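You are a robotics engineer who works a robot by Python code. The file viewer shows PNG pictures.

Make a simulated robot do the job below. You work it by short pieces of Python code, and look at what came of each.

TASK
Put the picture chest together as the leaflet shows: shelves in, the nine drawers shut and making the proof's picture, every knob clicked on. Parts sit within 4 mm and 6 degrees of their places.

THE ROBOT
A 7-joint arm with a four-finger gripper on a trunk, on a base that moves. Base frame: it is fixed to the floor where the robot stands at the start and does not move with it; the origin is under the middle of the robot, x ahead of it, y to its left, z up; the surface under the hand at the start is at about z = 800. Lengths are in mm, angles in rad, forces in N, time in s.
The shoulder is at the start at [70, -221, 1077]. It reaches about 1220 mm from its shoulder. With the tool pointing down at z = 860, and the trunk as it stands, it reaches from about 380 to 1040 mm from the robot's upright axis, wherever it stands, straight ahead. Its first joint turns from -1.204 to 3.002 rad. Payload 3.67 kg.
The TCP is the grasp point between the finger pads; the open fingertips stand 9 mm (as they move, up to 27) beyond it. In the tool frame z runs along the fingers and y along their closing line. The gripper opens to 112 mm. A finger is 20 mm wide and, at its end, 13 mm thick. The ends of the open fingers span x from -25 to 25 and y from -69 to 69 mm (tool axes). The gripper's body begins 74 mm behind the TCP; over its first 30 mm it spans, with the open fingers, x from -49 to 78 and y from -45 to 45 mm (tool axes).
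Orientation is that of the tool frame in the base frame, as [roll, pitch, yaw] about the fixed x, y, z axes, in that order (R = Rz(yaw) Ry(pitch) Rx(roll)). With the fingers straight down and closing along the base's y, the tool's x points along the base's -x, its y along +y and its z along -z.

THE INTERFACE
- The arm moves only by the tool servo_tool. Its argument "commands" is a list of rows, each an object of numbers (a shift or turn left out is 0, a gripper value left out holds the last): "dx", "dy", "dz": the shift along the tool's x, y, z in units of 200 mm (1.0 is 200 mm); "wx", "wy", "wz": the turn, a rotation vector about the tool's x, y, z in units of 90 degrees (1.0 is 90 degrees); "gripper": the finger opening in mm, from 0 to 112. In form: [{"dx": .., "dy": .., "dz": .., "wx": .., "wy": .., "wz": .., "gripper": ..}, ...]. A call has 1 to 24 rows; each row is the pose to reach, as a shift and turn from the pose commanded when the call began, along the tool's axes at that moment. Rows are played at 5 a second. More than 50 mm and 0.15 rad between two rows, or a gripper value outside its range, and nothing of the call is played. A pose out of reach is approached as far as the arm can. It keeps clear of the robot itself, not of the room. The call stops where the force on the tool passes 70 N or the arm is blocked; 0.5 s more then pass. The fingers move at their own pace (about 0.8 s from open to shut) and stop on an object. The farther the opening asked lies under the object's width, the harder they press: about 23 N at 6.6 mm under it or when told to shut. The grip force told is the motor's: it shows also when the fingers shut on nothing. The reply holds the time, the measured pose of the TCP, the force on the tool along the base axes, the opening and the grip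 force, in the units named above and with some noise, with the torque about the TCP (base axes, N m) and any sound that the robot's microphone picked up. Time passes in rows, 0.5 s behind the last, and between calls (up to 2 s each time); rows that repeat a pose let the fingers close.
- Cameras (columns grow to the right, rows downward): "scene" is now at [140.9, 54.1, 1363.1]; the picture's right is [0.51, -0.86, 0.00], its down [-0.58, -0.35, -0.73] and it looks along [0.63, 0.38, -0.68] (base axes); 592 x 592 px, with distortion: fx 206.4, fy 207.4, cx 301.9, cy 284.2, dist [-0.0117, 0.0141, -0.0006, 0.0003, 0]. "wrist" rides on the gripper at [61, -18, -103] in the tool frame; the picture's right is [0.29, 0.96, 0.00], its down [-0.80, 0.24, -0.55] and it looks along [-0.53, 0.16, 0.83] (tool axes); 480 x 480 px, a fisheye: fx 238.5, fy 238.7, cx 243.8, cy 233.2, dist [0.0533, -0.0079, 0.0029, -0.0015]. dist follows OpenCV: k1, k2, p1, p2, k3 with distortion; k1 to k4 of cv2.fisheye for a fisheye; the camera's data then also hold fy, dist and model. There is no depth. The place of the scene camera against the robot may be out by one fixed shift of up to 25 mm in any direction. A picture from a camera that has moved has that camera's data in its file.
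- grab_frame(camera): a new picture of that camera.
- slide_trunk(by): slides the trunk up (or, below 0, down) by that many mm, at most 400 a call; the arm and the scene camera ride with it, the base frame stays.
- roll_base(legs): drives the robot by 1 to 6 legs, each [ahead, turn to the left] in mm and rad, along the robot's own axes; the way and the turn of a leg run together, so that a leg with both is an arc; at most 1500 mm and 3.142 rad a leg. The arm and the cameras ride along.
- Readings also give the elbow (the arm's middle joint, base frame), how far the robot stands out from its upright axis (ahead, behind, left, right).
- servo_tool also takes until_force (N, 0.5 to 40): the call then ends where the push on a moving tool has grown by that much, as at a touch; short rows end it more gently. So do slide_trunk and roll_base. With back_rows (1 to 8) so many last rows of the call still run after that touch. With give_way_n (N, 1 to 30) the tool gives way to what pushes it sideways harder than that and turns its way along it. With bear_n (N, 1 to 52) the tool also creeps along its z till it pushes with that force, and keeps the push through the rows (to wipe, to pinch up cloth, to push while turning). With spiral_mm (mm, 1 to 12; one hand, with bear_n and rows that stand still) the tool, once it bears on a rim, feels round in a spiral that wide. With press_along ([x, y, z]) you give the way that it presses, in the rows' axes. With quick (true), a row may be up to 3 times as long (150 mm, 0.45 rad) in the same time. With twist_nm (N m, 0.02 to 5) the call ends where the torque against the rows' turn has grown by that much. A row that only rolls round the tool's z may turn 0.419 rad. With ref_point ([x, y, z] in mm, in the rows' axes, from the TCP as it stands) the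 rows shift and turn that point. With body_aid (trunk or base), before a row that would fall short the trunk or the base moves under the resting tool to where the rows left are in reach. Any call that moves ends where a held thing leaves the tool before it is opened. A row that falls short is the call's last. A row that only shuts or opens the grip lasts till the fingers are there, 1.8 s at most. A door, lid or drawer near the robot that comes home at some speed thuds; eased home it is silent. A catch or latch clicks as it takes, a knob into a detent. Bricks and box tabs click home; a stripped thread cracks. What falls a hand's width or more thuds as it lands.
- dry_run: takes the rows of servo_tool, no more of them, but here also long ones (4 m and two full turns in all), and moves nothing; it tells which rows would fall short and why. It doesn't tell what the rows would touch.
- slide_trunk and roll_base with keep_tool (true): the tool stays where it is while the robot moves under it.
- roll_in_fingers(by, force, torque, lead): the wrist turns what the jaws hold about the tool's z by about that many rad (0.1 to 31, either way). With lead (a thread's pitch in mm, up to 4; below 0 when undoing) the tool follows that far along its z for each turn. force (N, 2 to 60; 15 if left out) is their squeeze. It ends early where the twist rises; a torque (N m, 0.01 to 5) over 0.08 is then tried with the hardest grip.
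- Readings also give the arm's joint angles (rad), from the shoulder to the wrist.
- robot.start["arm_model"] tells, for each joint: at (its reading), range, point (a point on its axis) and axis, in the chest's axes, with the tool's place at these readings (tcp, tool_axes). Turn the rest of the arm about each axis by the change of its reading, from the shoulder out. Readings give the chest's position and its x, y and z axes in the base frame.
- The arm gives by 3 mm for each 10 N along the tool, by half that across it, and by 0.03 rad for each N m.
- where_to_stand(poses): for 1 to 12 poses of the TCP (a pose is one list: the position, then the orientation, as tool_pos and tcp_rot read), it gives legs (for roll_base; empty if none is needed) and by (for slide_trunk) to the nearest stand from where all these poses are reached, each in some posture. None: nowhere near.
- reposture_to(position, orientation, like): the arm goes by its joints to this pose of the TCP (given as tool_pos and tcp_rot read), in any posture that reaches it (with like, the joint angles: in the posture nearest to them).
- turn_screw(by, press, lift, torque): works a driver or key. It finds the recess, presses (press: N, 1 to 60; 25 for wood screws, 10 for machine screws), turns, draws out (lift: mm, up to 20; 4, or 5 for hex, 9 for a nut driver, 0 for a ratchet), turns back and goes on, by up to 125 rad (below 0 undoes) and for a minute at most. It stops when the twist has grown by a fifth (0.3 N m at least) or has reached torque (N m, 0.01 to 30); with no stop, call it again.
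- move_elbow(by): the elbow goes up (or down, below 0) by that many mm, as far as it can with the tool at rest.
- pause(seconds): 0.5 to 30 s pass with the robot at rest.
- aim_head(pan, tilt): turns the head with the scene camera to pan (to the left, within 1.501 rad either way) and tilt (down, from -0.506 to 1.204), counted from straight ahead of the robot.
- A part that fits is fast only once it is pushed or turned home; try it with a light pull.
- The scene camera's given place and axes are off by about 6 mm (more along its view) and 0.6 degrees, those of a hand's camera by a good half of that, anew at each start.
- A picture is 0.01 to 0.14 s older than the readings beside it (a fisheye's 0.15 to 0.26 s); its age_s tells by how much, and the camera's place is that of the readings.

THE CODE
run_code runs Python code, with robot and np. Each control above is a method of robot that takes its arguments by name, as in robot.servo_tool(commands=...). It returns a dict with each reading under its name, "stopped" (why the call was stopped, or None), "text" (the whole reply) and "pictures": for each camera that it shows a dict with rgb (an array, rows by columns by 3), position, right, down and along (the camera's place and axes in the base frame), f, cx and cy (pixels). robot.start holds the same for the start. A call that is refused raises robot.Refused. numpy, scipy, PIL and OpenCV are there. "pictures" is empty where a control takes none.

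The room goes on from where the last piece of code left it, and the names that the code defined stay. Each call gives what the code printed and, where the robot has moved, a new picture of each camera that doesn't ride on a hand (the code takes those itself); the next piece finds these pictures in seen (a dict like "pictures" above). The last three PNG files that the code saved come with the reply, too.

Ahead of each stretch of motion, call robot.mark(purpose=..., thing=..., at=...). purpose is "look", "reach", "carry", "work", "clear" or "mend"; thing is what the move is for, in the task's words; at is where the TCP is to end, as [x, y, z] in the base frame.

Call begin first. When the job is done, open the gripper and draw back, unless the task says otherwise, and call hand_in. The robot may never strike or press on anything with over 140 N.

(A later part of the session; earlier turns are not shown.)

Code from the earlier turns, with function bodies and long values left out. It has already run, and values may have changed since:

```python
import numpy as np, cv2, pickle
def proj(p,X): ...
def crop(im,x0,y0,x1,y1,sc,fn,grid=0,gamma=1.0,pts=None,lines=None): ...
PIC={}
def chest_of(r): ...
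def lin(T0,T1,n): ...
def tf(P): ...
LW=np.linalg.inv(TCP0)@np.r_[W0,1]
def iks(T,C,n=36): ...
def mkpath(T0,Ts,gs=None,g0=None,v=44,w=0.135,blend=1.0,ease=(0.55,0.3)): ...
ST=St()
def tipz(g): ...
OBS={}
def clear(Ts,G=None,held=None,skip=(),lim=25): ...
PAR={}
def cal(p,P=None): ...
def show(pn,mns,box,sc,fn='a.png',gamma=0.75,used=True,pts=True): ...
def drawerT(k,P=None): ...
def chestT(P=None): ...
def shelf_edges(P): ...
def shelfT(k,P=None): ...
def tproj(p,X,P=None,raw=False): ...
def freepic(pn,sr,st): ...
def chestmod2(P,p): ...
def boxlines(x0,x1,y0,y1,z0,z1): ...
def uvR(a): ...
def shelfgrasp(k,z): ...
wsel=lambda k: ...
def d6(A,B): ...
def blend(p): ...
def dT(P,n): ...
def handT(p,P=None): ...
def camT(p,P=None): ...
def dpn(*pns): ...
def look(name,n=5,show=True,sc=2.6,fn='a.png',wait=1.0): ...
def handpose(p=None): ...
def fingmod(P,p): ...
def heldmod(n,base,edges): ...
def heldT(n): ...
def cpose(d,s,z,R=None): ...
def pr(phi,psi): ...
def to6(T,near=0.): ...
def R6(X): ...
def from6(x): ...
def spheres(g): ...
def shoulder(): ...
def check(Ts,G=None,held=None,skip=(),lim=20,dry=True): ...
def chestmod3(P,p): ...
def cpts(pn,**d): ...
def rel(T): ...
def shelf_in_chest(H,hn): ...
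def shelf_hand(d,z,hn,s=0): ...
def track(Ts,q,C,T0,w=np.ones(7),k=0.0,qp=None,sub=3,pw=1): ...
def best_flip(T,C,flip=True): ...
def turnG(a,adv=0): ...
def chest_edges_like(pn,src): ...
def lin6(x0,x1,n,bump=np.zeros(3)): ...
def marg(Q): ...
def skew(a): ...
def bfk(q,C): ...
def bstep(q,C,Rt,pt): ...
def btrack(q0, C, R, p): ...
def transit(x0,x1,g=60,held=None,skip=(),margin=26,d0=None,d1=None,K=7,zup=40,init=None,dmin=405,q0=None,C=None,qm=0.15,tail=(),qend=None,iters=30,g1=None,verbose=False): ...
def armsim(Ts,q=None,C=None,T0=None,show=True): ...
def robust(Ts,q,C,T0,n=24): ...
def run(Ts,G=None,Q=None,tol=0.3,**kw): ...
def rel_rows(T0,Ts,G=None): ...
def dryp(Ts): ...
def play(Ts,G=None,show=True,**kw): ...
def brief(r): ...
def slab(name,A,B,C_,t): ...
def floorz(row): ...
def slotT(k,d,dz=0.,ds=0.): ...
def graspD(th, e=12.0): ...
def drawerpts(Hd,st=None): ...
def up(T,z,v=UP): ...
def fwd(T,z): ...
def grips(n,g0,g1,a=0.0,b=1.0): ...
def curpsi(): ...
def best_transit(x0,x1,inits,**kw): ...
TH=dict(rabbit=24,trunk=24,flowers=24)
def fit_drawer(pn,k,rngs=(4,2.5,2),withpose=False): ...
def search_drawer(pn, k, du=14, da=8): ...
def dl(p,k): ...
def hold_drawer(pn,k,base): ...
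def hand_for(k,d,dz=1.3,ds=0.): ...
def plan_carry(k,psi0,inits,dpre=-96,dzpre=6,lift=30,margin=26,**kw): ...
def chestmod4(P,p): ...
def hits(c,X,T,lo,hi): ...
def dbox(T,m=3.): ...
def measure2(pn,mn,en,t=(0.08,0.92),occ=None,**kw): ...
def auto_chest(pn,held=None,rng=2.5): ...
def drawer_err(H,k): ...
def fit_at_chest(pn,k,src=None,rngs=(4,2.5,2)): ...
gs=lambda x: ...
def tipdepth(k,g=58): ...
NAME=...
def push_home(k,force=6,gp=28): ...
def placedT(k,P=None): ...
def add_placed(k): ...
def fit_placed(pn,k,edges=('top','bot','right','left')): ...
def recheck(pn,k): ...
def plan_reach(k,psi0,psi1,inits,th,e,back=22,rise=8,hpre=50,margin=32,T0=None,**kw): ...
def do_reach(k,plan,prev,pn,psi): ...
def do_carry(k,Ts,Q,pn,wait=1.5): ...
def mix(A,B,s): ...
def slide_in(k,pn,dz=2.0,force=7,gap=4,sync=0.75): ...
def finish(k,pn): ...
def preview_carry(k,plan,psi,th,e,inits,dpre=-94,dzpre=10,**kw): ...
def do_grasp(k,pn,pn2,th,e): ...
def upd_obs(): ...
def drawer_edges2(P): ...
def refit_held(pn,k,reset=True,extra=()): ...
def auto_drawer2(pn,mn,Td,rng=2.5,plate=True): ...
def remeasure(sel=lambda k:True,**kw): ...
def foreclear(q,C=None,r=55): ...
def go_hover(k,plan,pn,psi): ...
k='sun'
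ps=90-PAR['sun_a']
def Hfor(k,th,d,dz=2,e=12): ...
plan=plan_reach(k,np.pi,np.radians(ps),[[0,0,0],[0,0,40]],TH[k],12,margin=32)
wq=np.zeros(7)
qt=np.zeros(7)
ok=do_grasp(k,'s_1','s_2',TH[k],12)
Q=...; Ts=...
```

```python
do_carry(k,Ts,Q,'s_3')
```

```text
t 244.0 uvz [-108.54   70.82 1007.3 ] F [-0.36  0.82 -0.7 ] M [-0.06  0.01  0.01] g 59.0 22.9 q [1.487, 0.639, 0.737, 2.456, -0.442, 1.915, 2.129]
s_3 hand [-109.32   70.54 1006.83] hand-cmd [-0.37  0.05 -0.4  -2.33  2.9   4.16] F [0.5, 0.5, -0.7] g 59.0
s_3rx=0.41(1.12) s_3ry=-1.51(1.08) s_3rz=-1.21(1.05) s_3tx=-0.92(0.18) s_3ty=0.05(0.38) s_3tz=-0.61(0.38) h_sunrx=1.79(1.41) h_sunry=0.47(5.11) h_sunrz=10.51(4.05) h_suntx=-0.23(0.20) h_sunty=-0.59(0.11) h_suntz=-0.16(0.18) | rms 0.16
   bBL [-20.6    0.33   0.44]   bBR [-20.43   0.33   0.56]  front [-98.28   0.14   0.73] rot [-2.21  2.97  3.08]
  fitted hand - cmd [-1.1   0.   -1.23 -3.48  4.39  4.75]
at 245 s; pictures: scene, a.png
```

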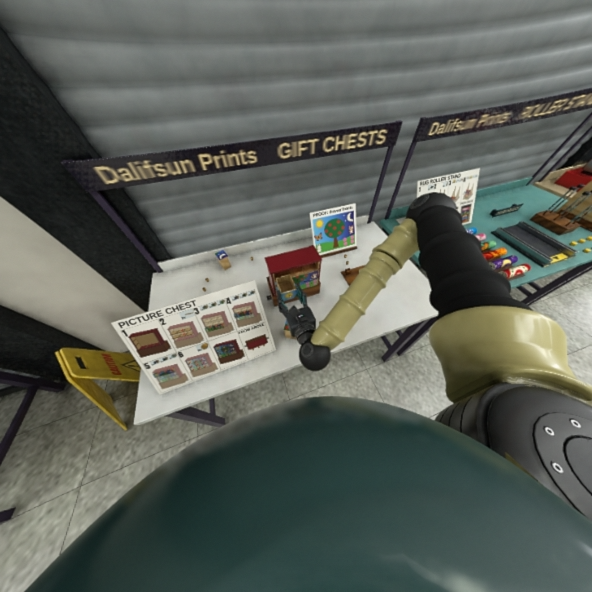

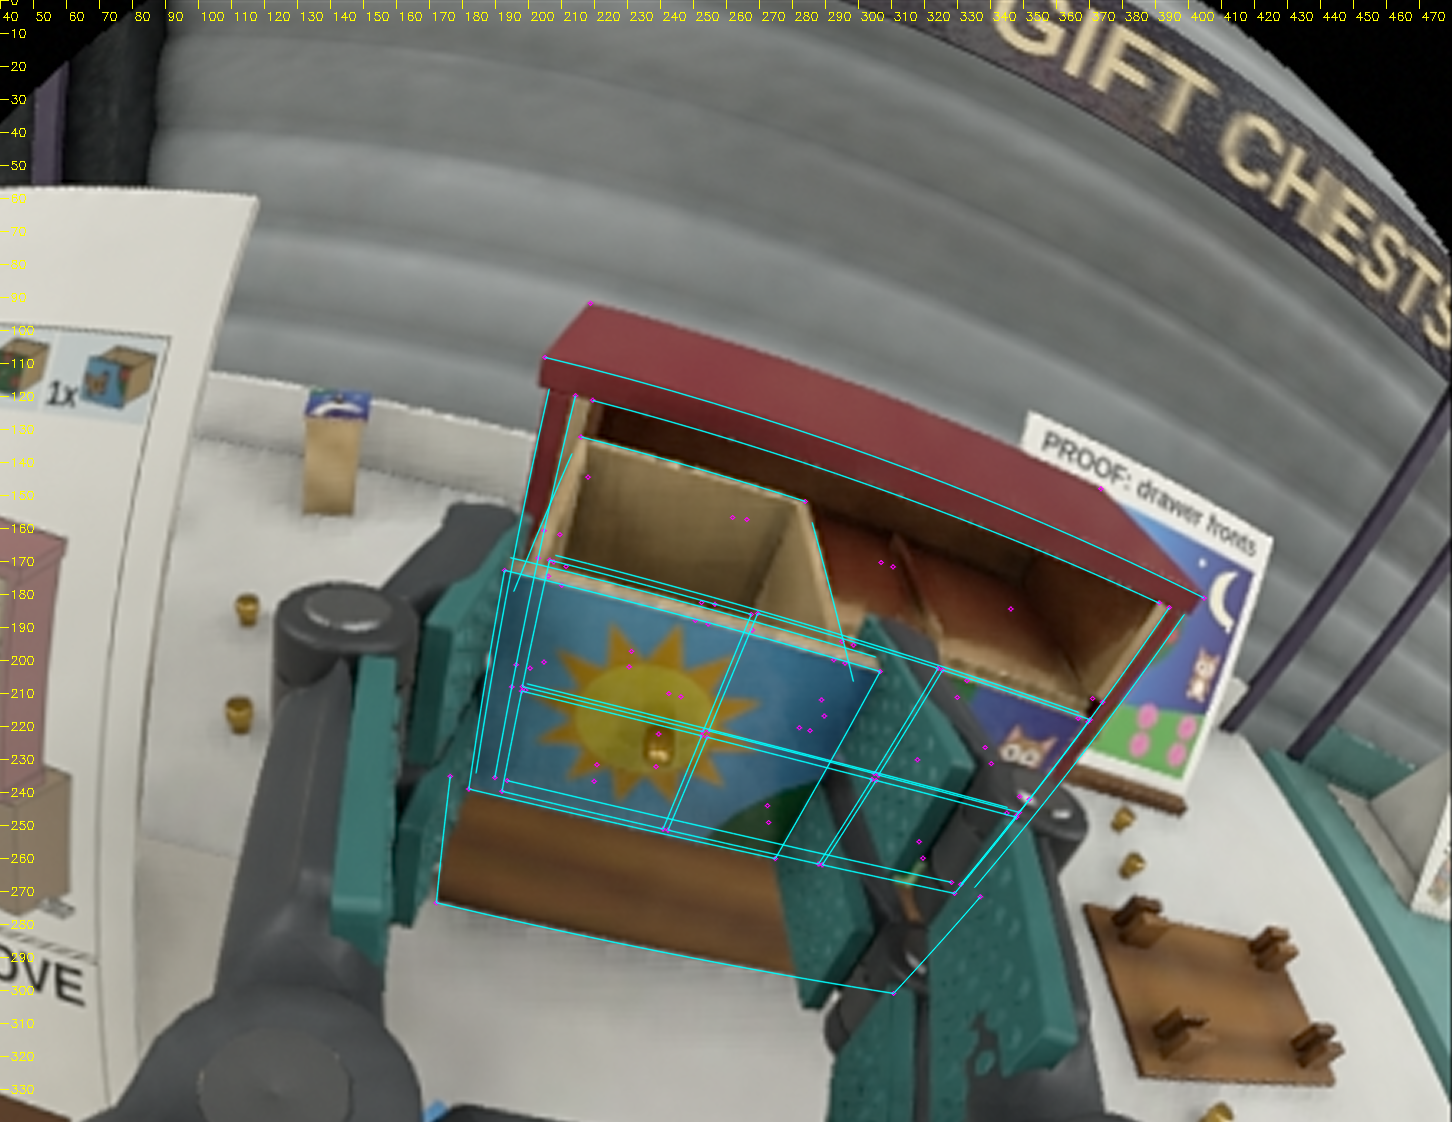

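```python
if slide_in(k,'s_3',dz=1.7): finish(k,'s_4')
```

```text
t 248.8 uvz [ -34.71   69.83 1006.5 ] F [-0.02 -0.5  -0.9 ] M [ 0.02 -0.03  0.01] g 59.0 22.7 q [1.552, 0.658, 0.777, 2.342, -0.365, 1.751, 2.162]
   bBL [54.14 -0.64  1.73]   bBR [54.31 -0.64  1.51]  front [-23.67  -0.96   1.37] rot [ 4.01 -3.28  3.1 ]
[(4.6, 'tips', 'pf_butterfly', 4), (5.9, 'tips', 'pf_mid', 4)]
t 252.7 uvz [ -36.59   70.85 1000.4 ] F [-2.71 -0.62 -1.4 ] M [-0.01  0.02  0.03] g 27.6 0.1 q [1.534, 0.654, 0.778, 2.33, -0.374, 1.756, 2.166]
    stopped in row 7 : the force on the tool changed by as much as was asked; the commanded pose now lies on the row's line, as far along as the tool got
  leading tip at [  -5.96   58.79 1021.43]
s_4 hand [ -36.39   70.66 1000.34] hand-cmd [0. 0. 0. 0. 0. 0.] F [-1.7, -2.2, -1.4] g 27.6
s_4rx=0.63(1.12) s_4ry=-0.57(0.93) s_4rz=-0.44(0.99) s_4tx=-1.46(0.11) s_4ty=0.26(0.12) s_4tz=1.35(0.20) sun_pd=-7.06(0.45) sun_ps=-0.39(0.14) sun_pz=1.69(0.26) | rms 0.14
at 253 s; pictures: scene, a.png
```

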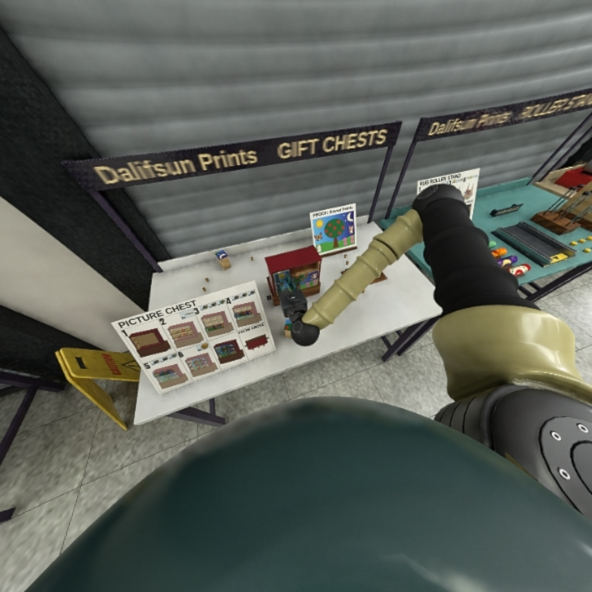

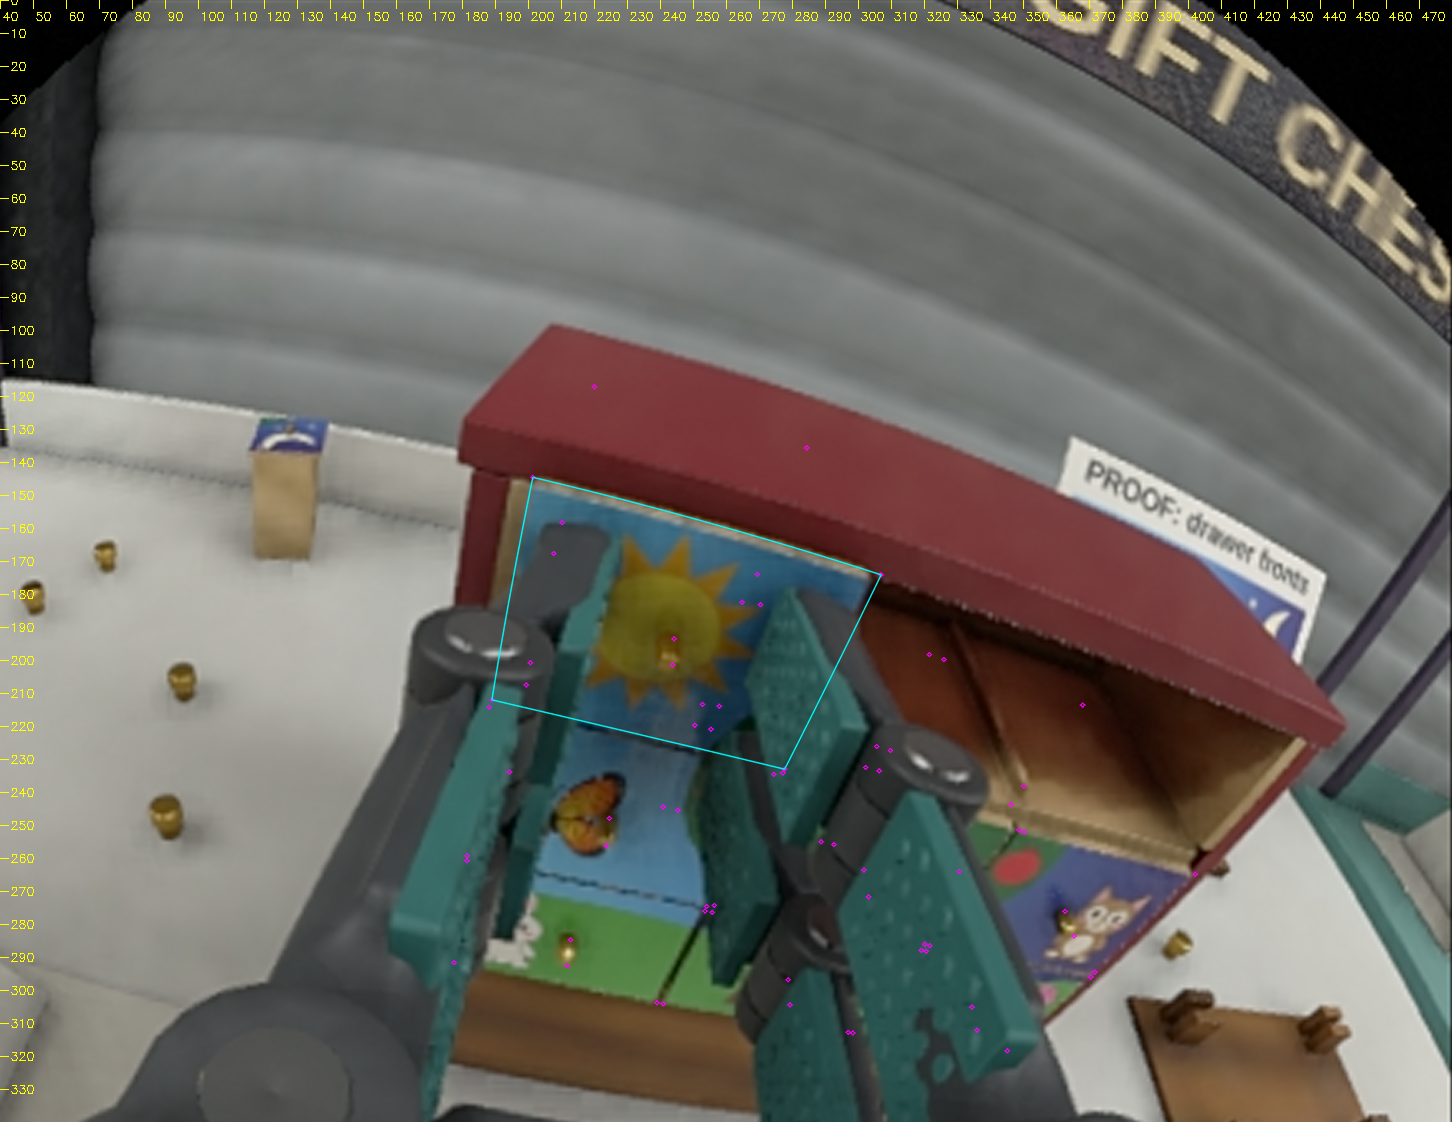

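```python
PAR.update(sun_pd=-4.5,sun_ps=-0.2,sun_pz=0.2);upd_obs()
k='topmid';ps=90-PAR['topmid_a']
for th in(-10,-5,0,5):
    Tg=drawerT(k)@graspD(th,12);T=Hfor(k,th,-97)
    print(th,clear([Tg,up(Tg,25),up(Tg,50)],[84]*3,skip=(k,k+'_peg'),lim=36))
    print('   dist %.0f'%np.linalg.norm((T@LW)[:3]-shoulder()),[(float(round(q[2],2)),float(round(q[5],2))) for q,m,E in sorted(iks(T,chest_of(ST.r),36),key=lambda x:x[2][2]) if m.min()>0.0 and q[5]>0 and q[1]<1.4 and 0.4<q[2]<1.5])
o=OBS['leaflet'];print([tf(o[0]+o[1]@(o[2]*[a,b,0])).round() for a in(-1,1) for b in(-1,1)])
```

```text
-10 [(14.9, 'links', 'leaflet', 0), (21.4, 'tips', 'leaflet', 0)]
   dist 455 [(1.23, 1.63), (0.96, 1.77), (0.74, 1.91)]
-5 [(15.8, 'links', 'leaflet', 0), (22.1, 'tips', 'leaflet', 0)]
   dist 438 [(1.24, 1.61), (0.96, 1.74), (0.74, 1.87), (0.58, 1.99)]
0 [(16.7, 'links', 'leaflet', 0), (22.8, 'tips', 'leaflet', 0)]
   dist 421 [(1.27, 1.58), (0.98, 1.71), (0.75, 1.82), (0.58, 1.93)]
5 [(17.8, 'links', 'leaflet', 0), (22.6, 'tips', 'leaflet', 0), (34.3, 'cam', 'pp_sun', 0)]
   dist 406 [(1.31, 1.55), (1.01, 1.67), (0.78, 1.77), (0.6, 1.87), (0.46, 1.95)]
[array([-215.,  591.,  798.]), array([ -62.,  598., 1068.]), array([-196.,  162.,  798.]), array([ -43.,  169., 1068.])]
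at 253 s; pictures: none, as the robot has not moved
```

```python
TH[k]=0
plan=plan_reach(k,np.pi,np.radians(ps),[[0,-20,0],[0,-30,40]],TH[k],12,margin=32)
Tc,Ts,G,Q=plan;G=grips(len(Ts),ST.g,76,0.4,0.9);plan=(Tc,Ts,G,Q);print(clear(Ts,G,lim=32))
preview_carry(k,plan,np.radians(ps),TH[k],12,[[0,0,0],[-20,0,30]],dpre=-97,dzpre=2,qend=(qt,wq))
```

```text
cost 1516
13 [(23.6, 'tips', 'pp_sun', 0)]
 sim margins [1.39 1.06 1.4  0.05 1.58 0.2  0.81] end [1.55 0.79 1.17 2.28 1.28 1.27 2.04] elbow [-197. -373. 1313.] forearm (146, 'leaflet') maxdq 0.15 smin 0.67 q2max 0.81
 robust (np.float64(0.02), array([1.35, 1.03, 1.35, 0.03, 1.55, 0.18, 0.8 ]))
  every row is in reach
 grasp clearance [(16.7, 'links', 'leaflet', 0), (22.8, 'tips', 'leaflet', 0)]
 path [[-86.0, 76.0, 985.0], [-115.0, 76.0, 962.0], [-145.0, 76.0, 949.0]]
[(23.6, 'tips', 'pp_sun', 0), (28.1, 'tips', 'pf_sun', 0), (30.1, 'tips', 'chest', 0), (30.2, 'tips', 'leaflet', 12)]
 cost 2367
 carry 14
 sim margins [1.43 1.18 1.41 0.05 1.61 0.21 0.8 ] end [ 1.35  0.87  0.8   2.42 -0.76  1.8   2.02] elbow [-244. -407. 1232.] forearm (137, 'leaflet') maxdq 0.20 smin 0.65 q2max 0.89
at 253 s; pictures: scene
```

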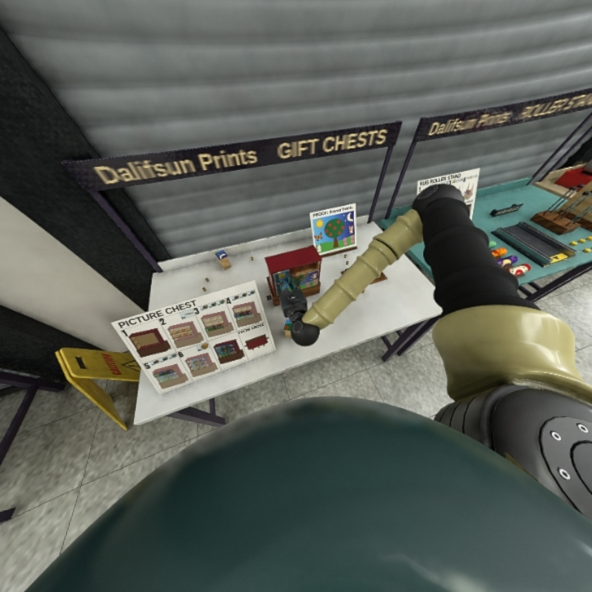

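```python
do_reach(k,plan,NAME['sun'],'tm1',np.radians(ps))
p=PIC['tm1'];c=cal(p);o=OBS['leaflet'];Cn=[o[0]+o[1]@(o[2]*[a,b,0]) for a,b in((-1,-1),(-1,1),(1,1),(1,-1))]
L=[proj(c,Cn[i]+np.linspace(0,1,30)[:,None]*(Cn[(i+1)%4]-Cn[i])) for i in range(4)]
crop(p['rgb'],0,0,480,400,2.4,'b.png',20,0.8,None,L)
```

```text
t 256.6 uvz [-149.43   81.58  940.  ] F [ 0.12 -0.49  0.3 ] M [ 0.01 -0.01  0.01] g 76.4 0.1 q [1.56, 0.789, 1.166, 2.279, 1.286, 1.267, 2.039]
tm1 hand [-149.78   81.43  939.95] hand-cmd [-0.06 -0.02  0.98 -0.51 -1.31  3.81] F [0.6, 0.4, 0.2] g 76.4
search topmid (np.float64(0.0), np.float64(0.0), np.float64(0.0))
topmid_u=-149.43(0.11) topmid_v=81.87(0.10) topmid_a=-118.72(0.35) | rms 0.10
  shift [ 0.29  0.42 -0.36]
    ('tm1', 'topmid', 'eTR') 4 mean -0.60 sd 0.17
    ('tm1', 'topmid', 'top') 39 mean -1.06 sd 0.54
at 258 s; pictures: scene, a.png, b.png
```

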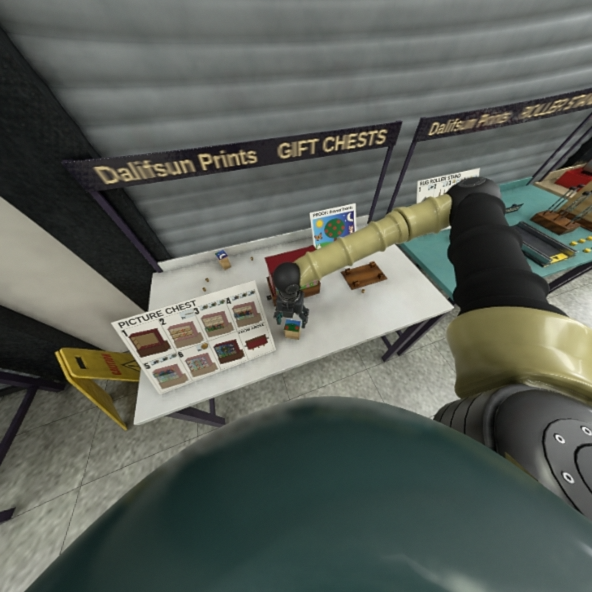

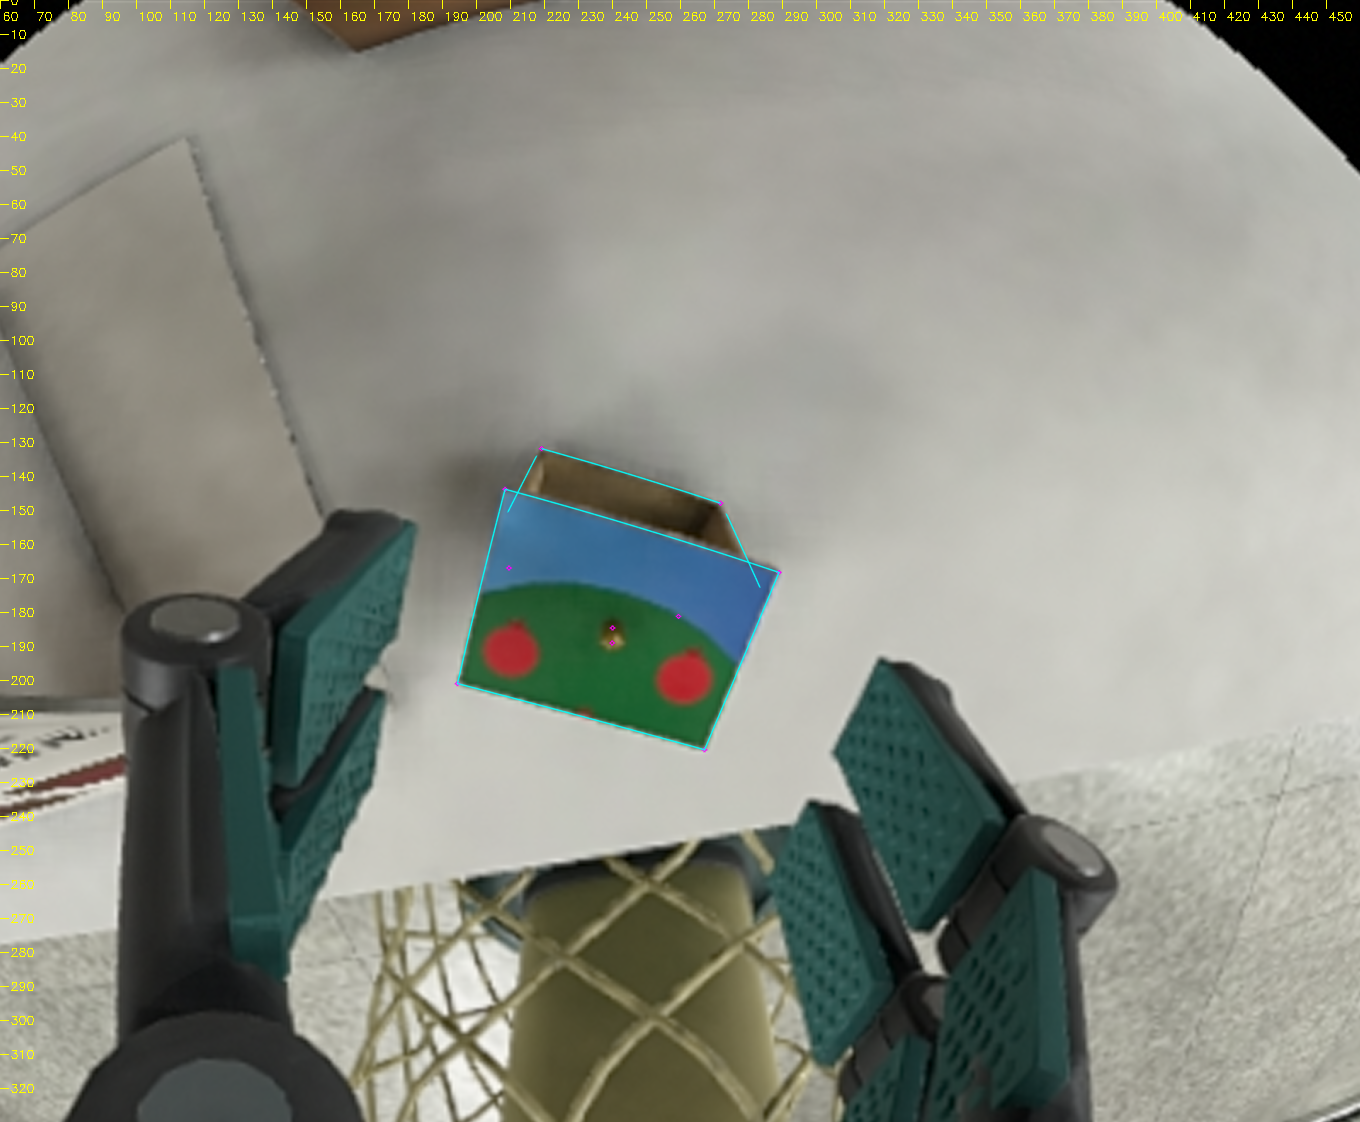

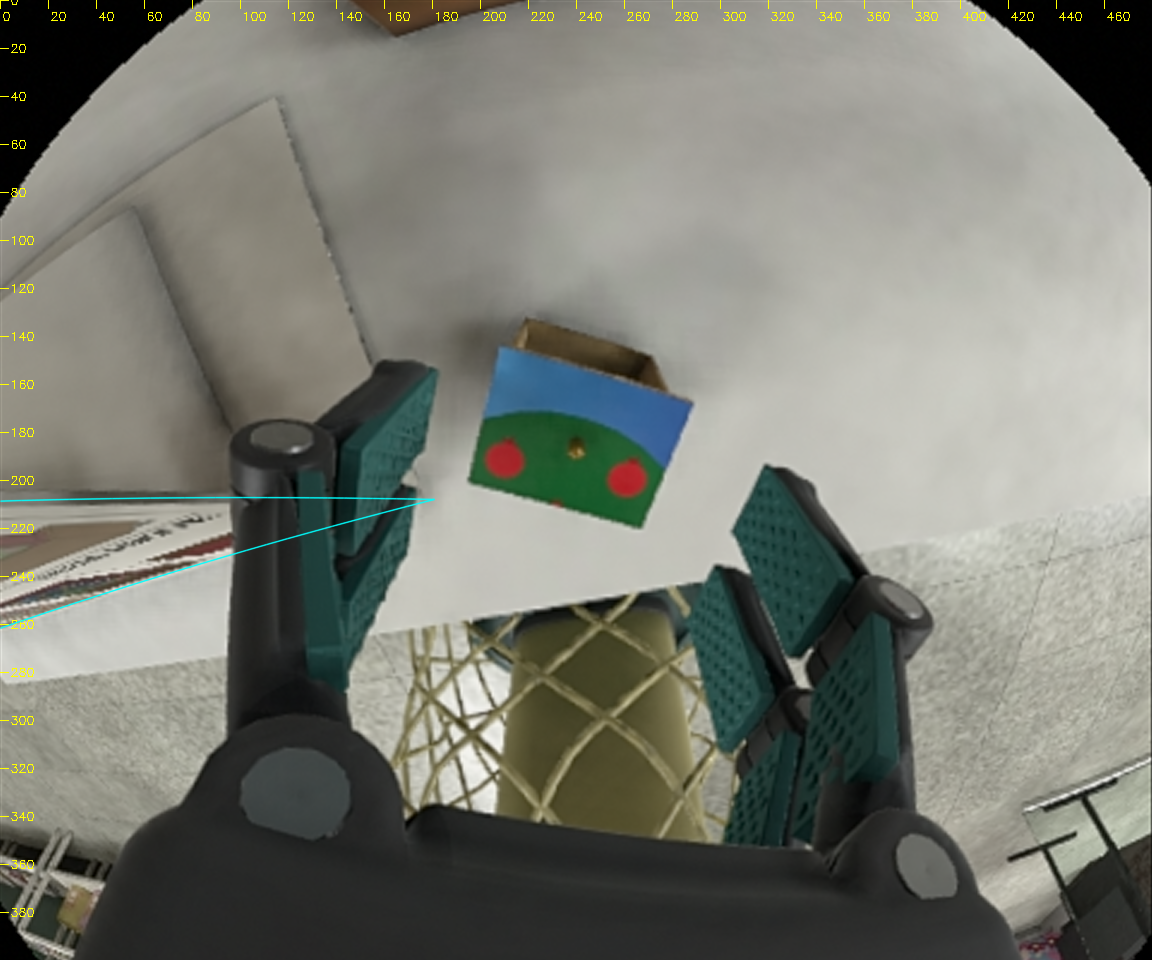

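```python
def do_grasp(k,pn,pn2,th,e,g1=72):
    ST.cmd=mix(ST.cmd,handT(PIC[pn]),0.6);Tg=drawerT(k)@graspD(th,e)
    Ts,G=mkpath(ST.cmd,[up(Tg,22),Tg],v=[22,14],blend=0.8);G=grips(len(Ts),ST.g,g1)
    robot.mark(purpose='reach',thing=NAME[k],at=Tg[:3,3].tolist())
    r=play(Ts+[Tg],G+[48]);p=look(pn2,wait=0,show=False)
    base=np.linalg.inv(graspD(th,e));hn=hold_drawer(pn2,k,base);refit_held(pn2,k)
    show(pn2,[hn],(130,60,380,320),3.5,'a.png',pts=False)
    return 56<r['grip_width']<60
ok=do_grasp(k,'tm1','tm2',TH[k],12,70);print(ok)
if ok:
    Ts,Q=plan_carry(k,ST.psi,[[0,0,0],[-20,0,30]],dpre=-97,dzpre=2,margin=30,qend=(qt,wq))
```

```text
t 259.4 uvz [-149.81   81.76  890.4 ] F [-0.4  -0.32 -0.6 ] M [0.01 0.   0.05] g 58.5 21.6 q [1.499, 0.764, 1.121, 2.231, 1.206, 1.216, 2.054]
tm2 hand [-149.41   81.78  890.31] hand-cmd [ 0.02 -0.09  1.35  1.22  2.24 -0.09] F [-0.1, -0.5, -0.6] g 58.5
h_topmidrx=0.10(2.32) h_topmidry=5.19(10.00) h_topmidrz=-7.74(5.96) h_topmidtx=-0.28(0.49) h_topmidty=0.02(0.15) h_topmidtz=-0.38(0.32) | rms 0.08
h_topmidrx=0.13(2.32) h_topmidry=5.13(10.00) h_topmidrz=-7.76(5.96) h_topmidtx=-0.28(0.49) h_topmidty=0.02(0.15) h_topmidtz=-0.38(0.32) | rms 0.08
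True
 cost 2292
16 [(17.6, 'held', 'pp_mid', 12), (19.3, 'held', 'pf_sun', 12), (20.5, 'held', 'pf_mid', 12), (20.6, 'held', 'pf_owl', 12), (20.7, 'held', 'pf_butterfly', 12), (21.0, 'held', 'chest', 12)]
 sim margins [1.42 1.17 1.43 0.05 1.64 0.2  0.8 ] end [ 1.35  0.86  0.8   2.43 -0.76  1.81  2.01] elbow [-242. -406. 1231.] forearm (124, 'chest') maxdq 0.20 smin 0.64 q2max 0.90
 robust (np.float64(0.02), array([1.4 , 1.14, 1.41, 0.02, 1.6 , 0.16, 0.78]))
  every row is in reach
 path [[-145.0, 76.0, 927.0], [-128.0, 55.0, 923.0], [-137.0, 35.0, 925.0], [-115.0, 12.0, 1000.0]]
at 259 s; pictures: scene, a.png
```

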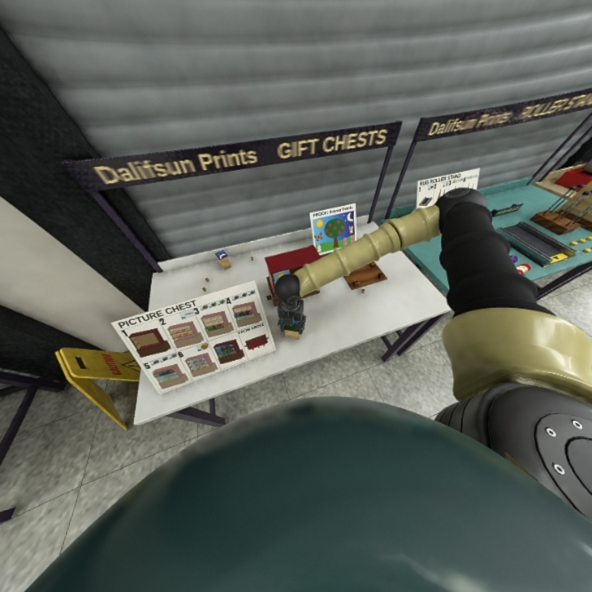

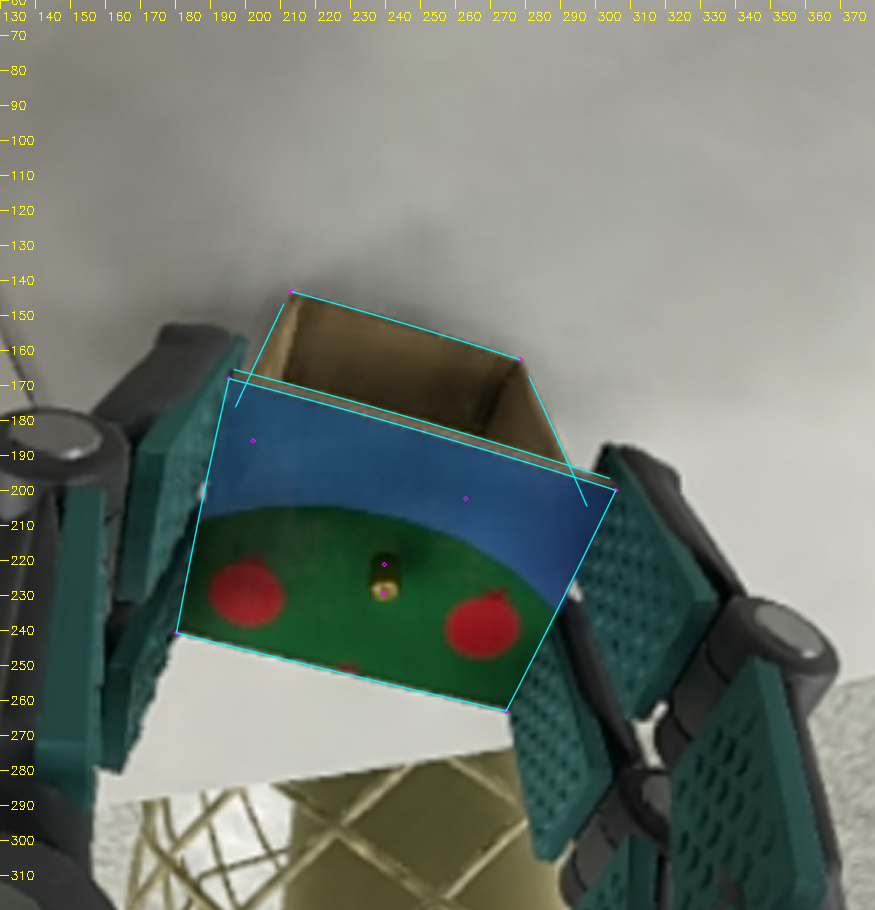

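```python
do_carry(k,Ts,Q,'tm3')
```

```text
t 263.0 uvz [-108.41   11.09 1006.4 ] F [-0.26  0.47 -0.5 ] M [0.01 0.02 0.  ] g 58.5 21.9 q [1.358, 0.866, 0.799, 2.431, -0.756, 1.803, 2.007]
tm3 hand [-109.04   11.   1005.98] hand-cmd [-0.28  0.42  0.92  1.62  2.78  2.1 ] F [-0.8, -0.2, 0.7] g 58.5
tm3rx=-0.82(1.08) tm3ry=-0.62(0.93) tm3rz=-0.04(0.76) tm3tx=-0.84(0.13) tm3ty=0.76(0.18) tm3tz=0.56(0.17) h_topmidrx=2.88(1.48) h_topmidry=0.99(6.72) h_topmidrz=-6.28(3.87) h_topmidtx=-0.17(0.29) h_topmidty=0.02(0.10) h_topmidtz=-0.40(0.20) | rms 0.15
    ('tm3', 'p_trunk', 'right') 2 [ 1.55 -0.3 ]
    ('tm3', 'chest', 'inL') 13 mean 0.09 sd 0.89
   bBL [-18.82  -0.67   2.  ]   bBR [-18.98  -0.67   2.  ]  front [-96.71  -0.45   2.05] rot [ 0.11  0.61 -2.86]
  fitted hand - cmd [ 0.28 -0.35  0.08  1.57  3.39  1.28]
at 265 s; pictures: scene, a.png
```

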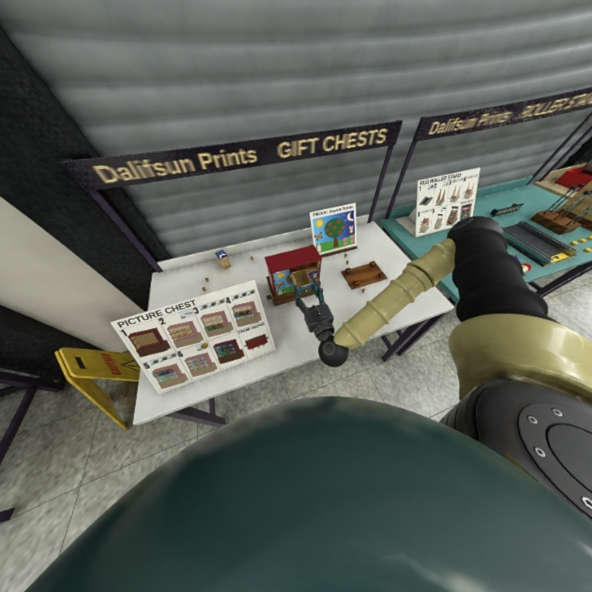

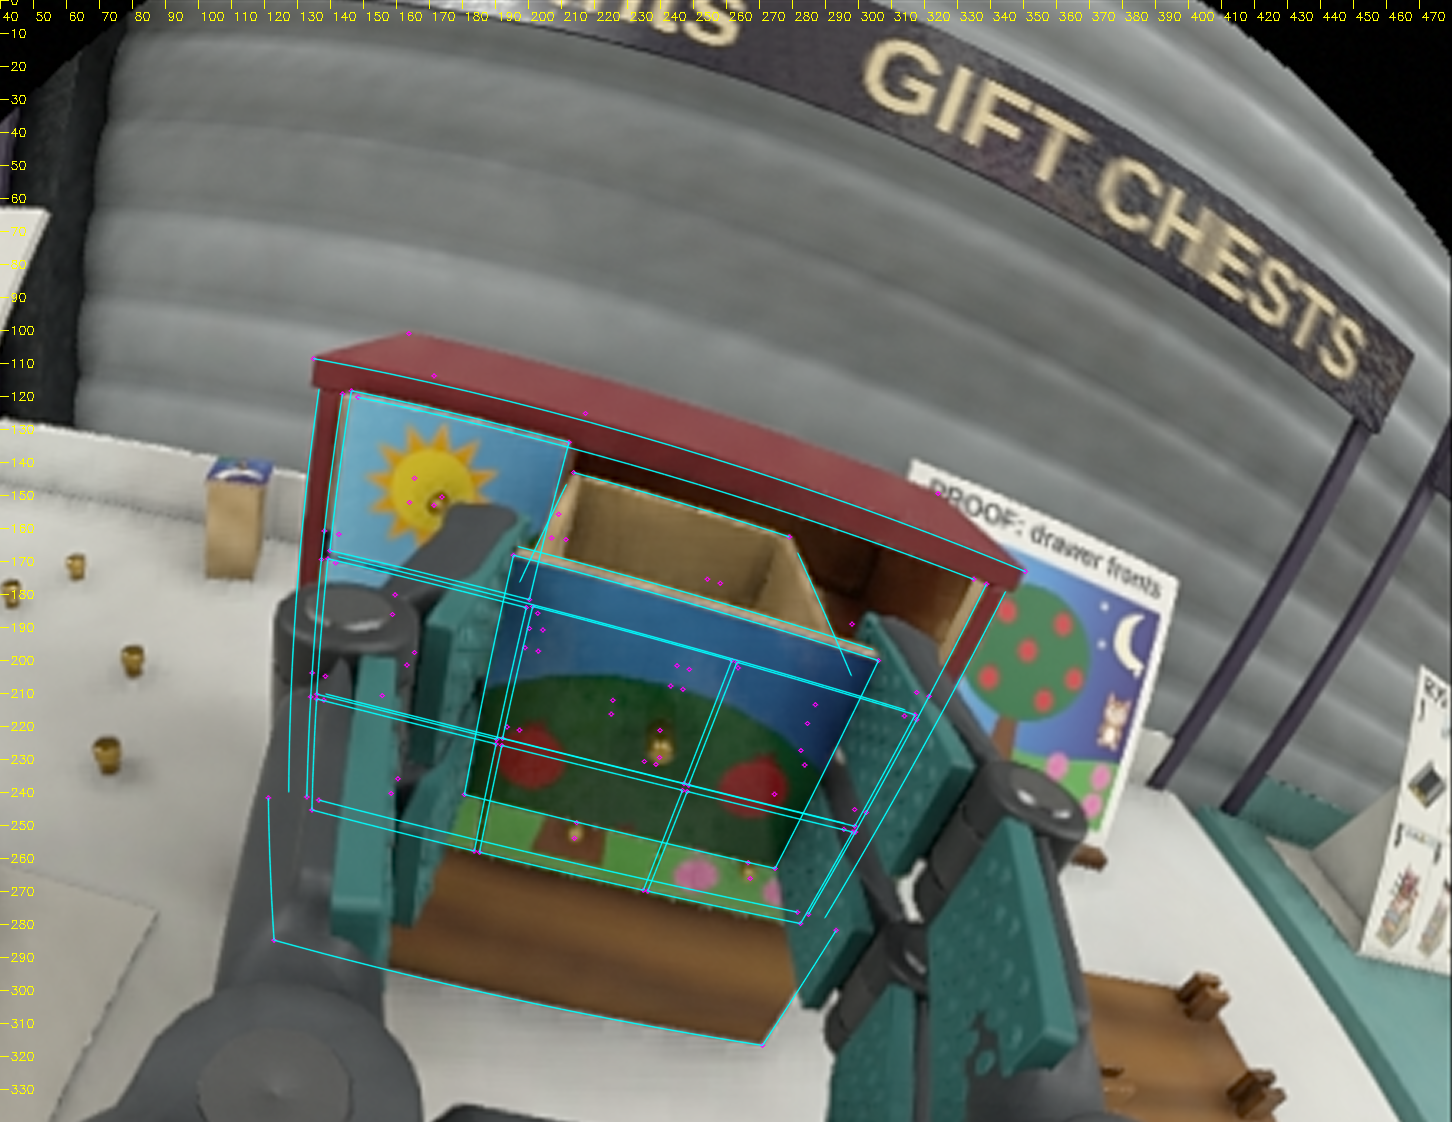

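```python
def push_home(k,force=6,gp=28):
    Cc=chestT();N=Cc[:3,0];H0=ST.cmd.copy();D=H0@heldT('h_'+k);dfront=rel(D)[0,3]
    lead=lambda H,g:max((rel(H)@[x,0,tipz(g)+0.3,1] for x in(25,-25)),key=lambda p:p[0])
    S=rel(slotT(k,0));top=S[2,3]+PAR['dh']/2;bot=S[2,3]-PAR['dh']/2
    Hb=up(H0,dfront-3-lead(H0,gp)[0],N);zhi=(rel(H0)@[25,0,tipz(gp),1])[2];zlo=(rel(H0)@[-25,0,tipz(gp),1])[2]
    dzz=min(0,top-6-zhi) if H0[2,2]<-0.05 else max(0,bot+(4 if H0[2,2]>0.05 else 1.5)-zlo)
    Hb=up(Hb,dzz)
    robot.mark(purpose='work',thing=NAME[k],at=up(Hb,-dfront,N)[:3,3].tolist())
    Ts=[H0,lin(H0,Hb,2)[0],Hb,Hb];G=[67,67,62,gp]
    print(clear(Ts+[up(Hb,-dfront,N)],G+[gp],skip=('chest','plinth'),lim=12))
    r=play(Ts,G,show=False)
    He=up(Hb,-PAR['pt']+5-lead(Hb,gp)[0],N)
    r=play(lin(Hb,He,7),until_force=force);print('  leading tip at',lead(ST.cmd,gp)[:3]);ST.hb=Hb
    return r
if slide_in(k,'tm3',dz=1.7): finish(k,'tm4')
```

```text
t 268.1 uvz [ -31.83   11.85 1005.1 ] F [ 0.73 -0.21 -0.5 ] M [-0.    0.03  0.  ] g 58.5 21.5 q [1.419, 0.855, 0.859, 2.314, -0.644, 1.67, 2.058]
   bBL [57.48 -0.21  2.04]   bBR [57.36 -0.21  2.07]  front [-20.41  -0.03   2.02] rot [-0.58 -0.37 -2.21]
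[(3.0, 'tips', 'pf_mid', 4), (3.7, 'tips', 'pf_sun', 4), (4.8, 'tips', 'pf_owl', 4), (5.5, 'tips', 'pf_butterfly', 0), (9.3, 'tips', 'pp_sun', 0)]
t 272.0 uvz [ -31.76   11.15 1007.9 ] F [-0.24 -0.45 -0.3 ] M [-0.03 -0.    0.01] g 27.5 0.0 q [1.421, 0.855, 0.857, 2.316, -0.648, 1.672, 2.058]
    stopped in row 7 : the force on the tool changed by as much as was asked; the commanded pose now lies on the row's line, as far along as the tool got
  leading tip at [ -5.66  -0.58 982.57]
tm4 hand [ -32.48   11.04 1007.52] hand-cmd [0. 0. 0. 0. 0. 0.] F [0.1, -0.5, -0.3] g 27.5
tm4rx=0.32(1.16) tm4ry=0.15(1.18) tm4rz=-0.78(0.97) tm4tx=-0.98(0.10) tm4ty=-0.41(0.16) tm4tz=0.40(0.14) topmid_pd=-7.30(0.48) topmid_ps=-0.00(1.00) topmid_pz=1.38(0.25) | rms 0.14
at 272 s; pictures: scene, a.png
```

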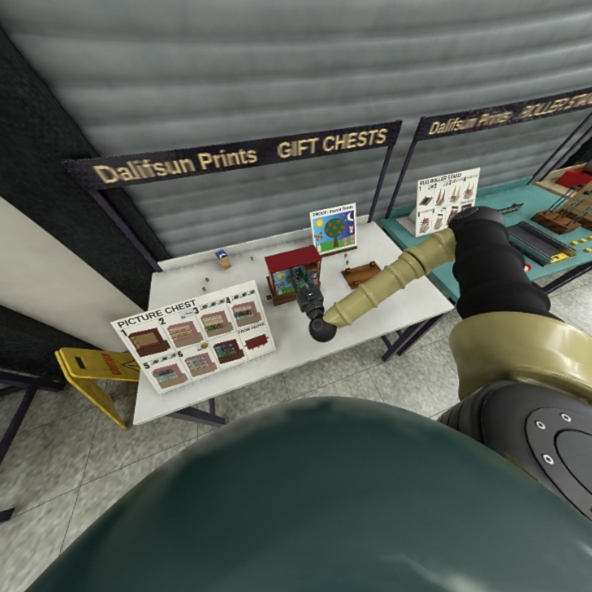

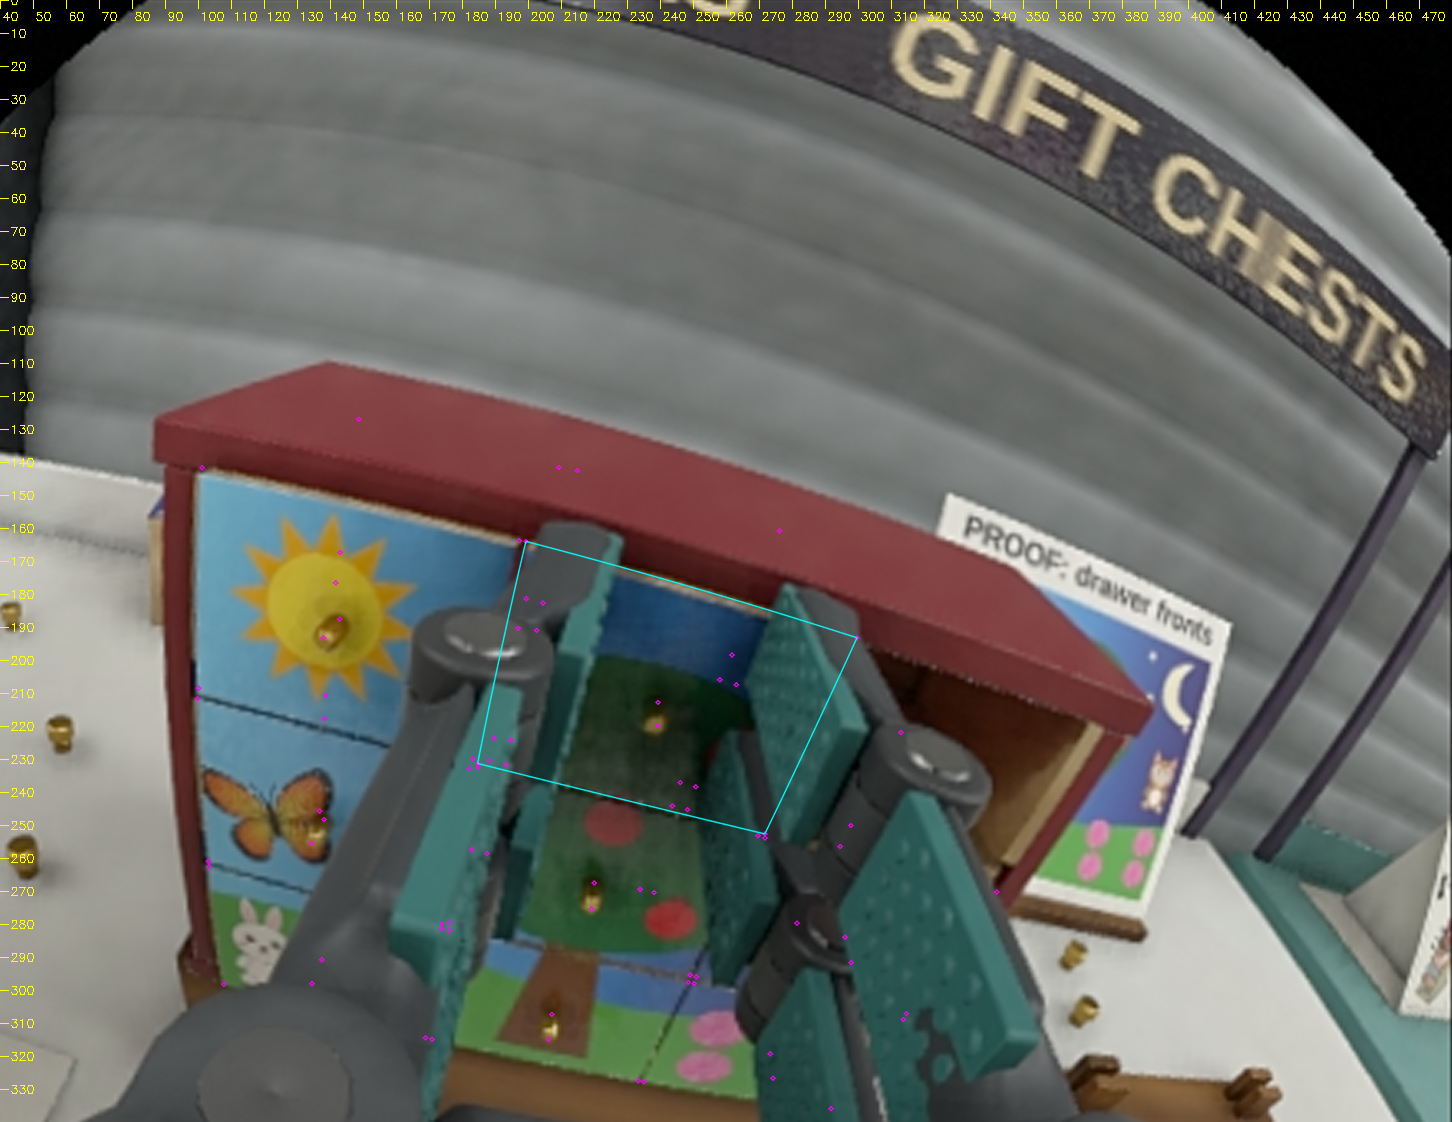

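```python
PAR.update(topmid_pd=-4.5,topmid_ps=0.0,topmid_pz=0.2);upd_obs()
k='moon';ps=90-PAR['moon_a']
for th in(0,-8,-12,-16):
    Tg=drawerT(k)@graspD(th,12);T=Hfor(k,th,-97)
    print(th,'reach %.0f'%np.linalg.norm((Tg@LW)[:3]-shoulder()),clear([Tg,up(Tg,25),up(Tg,50)],[72]*3,skip=(k,k+'_peg'),lim=36))
    print('   dist %.0f'%np.linalg.norm((T@LW)[:3]-shoulder()),[(float(round(q[2],2)),float(round(q[5],2))) for q,m,E in sorted(iks(T,chest_of(ST.r),36),key=lambda x:x[2][2]) if m.min()>0.0 and q[5]>0 and q[1]<1.4 and 0.4<q[2]<1.5])
print({n:(tf(o[0]).round(),o[2]) for n,o in OBS.items() if n[0]!='p' or n in('proof','plinth')})
print(ST.r['text'])
```

```text
0 reach 1006 [(7.0, 'tips', 'rail', 0), (26.5, 'wrist', 'banner', 2), (31.4, 'links', 'rail', 0)]
   dist 418 [(1.25, 1.47), (0.88, 1.6), (0.63, 1.73), (0.45, 1.84)]
-8 reach 1007 [(6.6, 'tips', 'rail', 0), (32.6, 'links', 'rail', 0)]
   dist 445 [(1.22, 1.53), (0.88, 1.68), (0.63, 1.82), (0.46, 1.95)]
-12 reach 1008 [(6.5, 'tips', 'rail', 0), (31.8, 'links', 'rail', 0)]
   dist 460 [(1.22, 1.56), (0.89, 1.71), (0.65, 1.85), (0.47, 1.99)]
-16 reach 1010 [(6.8, 'tips', 'rail', 0), (30.2, 'links', 'rail', 0)]
   dist 475 [(1.23, 1.58), (0.91, 1.74), (0.67, 1.88)]
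{'table': (array([ 50.,  -0., 750.]), array([340., 660.,  50.])), 'rail': (array([410.,  -0., 835.]), array([ 15., 660.,  38.])), 'wall': (array([ 560.,   -0., 1000.]), array([  90.,  900., 1000.])), 'chest': (array([ 40.,  12., 915.]), array([ 43.  , 106.  , 116.46])), 'plinth': (array([ 58.,  12., 838.]), array([ 58., 112.,  40.])), 'leaflet': (array([-129.,  380.,  933.]), array([214.73, 155.28,   4.  ])), 'proof': (array([ 271., -284.,  912.]), array([126.5 , 122.08,   6.  ])), 'rack': (array([  33., -348.,  803.]), array([ 62., 100.,   4.])), 'moon': (array([333., 301., 838.]), array([30., 23., 40.])), 'blk0': (array([  -8., -280.,  815.]), array([12., 14., 13.])), 'blk1': (array([  -8., -415.,  815.]), array([12., 14., 13.])), 'blk2': (array([  72., -280.,  815.]), array([12., 14., 13.])), 'blk3': (array([  72., -415.,  815.]), array([12., 14., 13.])), 'leafprop': (array([-14., 385., 933.]), array([214.46, 137.67,   4.  ])), 'banner': (array([ 400.,   -0., 1275.]), array([ 18., 660.,  48.])), 'moon_peg': (array([333., 301., 882.]), array([3., 3., 5.])), 'k1': (array([ -56., -293.,  809.]), array([8., 8., 9.])), 'k2': (array([ 178., -338.,  809.]), array([8., 8., 9.])), 'k3': (array([160., 278., 809.]), array([8., 8., 9.])), 'k4': (array([200., 408., 809.]), array([8., 8., 9.])), 'k5': (array([253., 389., 809.]), array([8., 8., 9.])), 'k6': (array([317., 157., 809.]), array([8., 8., 9.])), 'k7': (array([ 74., 239., 809.]), array([8., 8., 9.])), 'k8': (array([ 48., 372., 809.]), array([8., 8., 9.])), 'k9': (array([ 140., -330.,  809.]), array([8., 8., 9.]))}
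clock: 272.0
tool_pos: [453.4, 262.4, 1007.9]
tcp_rot: [1.377, -1.563, 2.461]
force: [0.1, -0.5, -0.3]
moment: [-0.02, -0.02, 0.01]
grip_width: 27.5
grip_force: 0.0
joint angles: [1.421, 0.855, 0.857, 2.316, -0.648, 1.672, 2.058]
elbow: [560.6, -181.5, 1254.6]
joints allow a turn about the tool's z of: [1.222, -6.283]
trunk travel left (down, up): [-780.0, 60.0]
robot x, y, heading: [-149.5, 1.2, 0.699]
stands out: [656.0, 280.0, 300.0, 690.0]
chest position: [-146.2, -0.4, 1331.6]
chest axes: [[0.7659, 0.6429, 0.0001], [-0.6429, 0.7659, 0.0005], [0.0003, -0.0005, 1.0]]
head pan, tilt: [-0.349, 0.901]
stopped in row 7: the force on the tool changed by as much as was asked; the commanded pose now lies on the row's line, as far along as the tool got
at 272 s; pictures: none, as the robot has not moved
```

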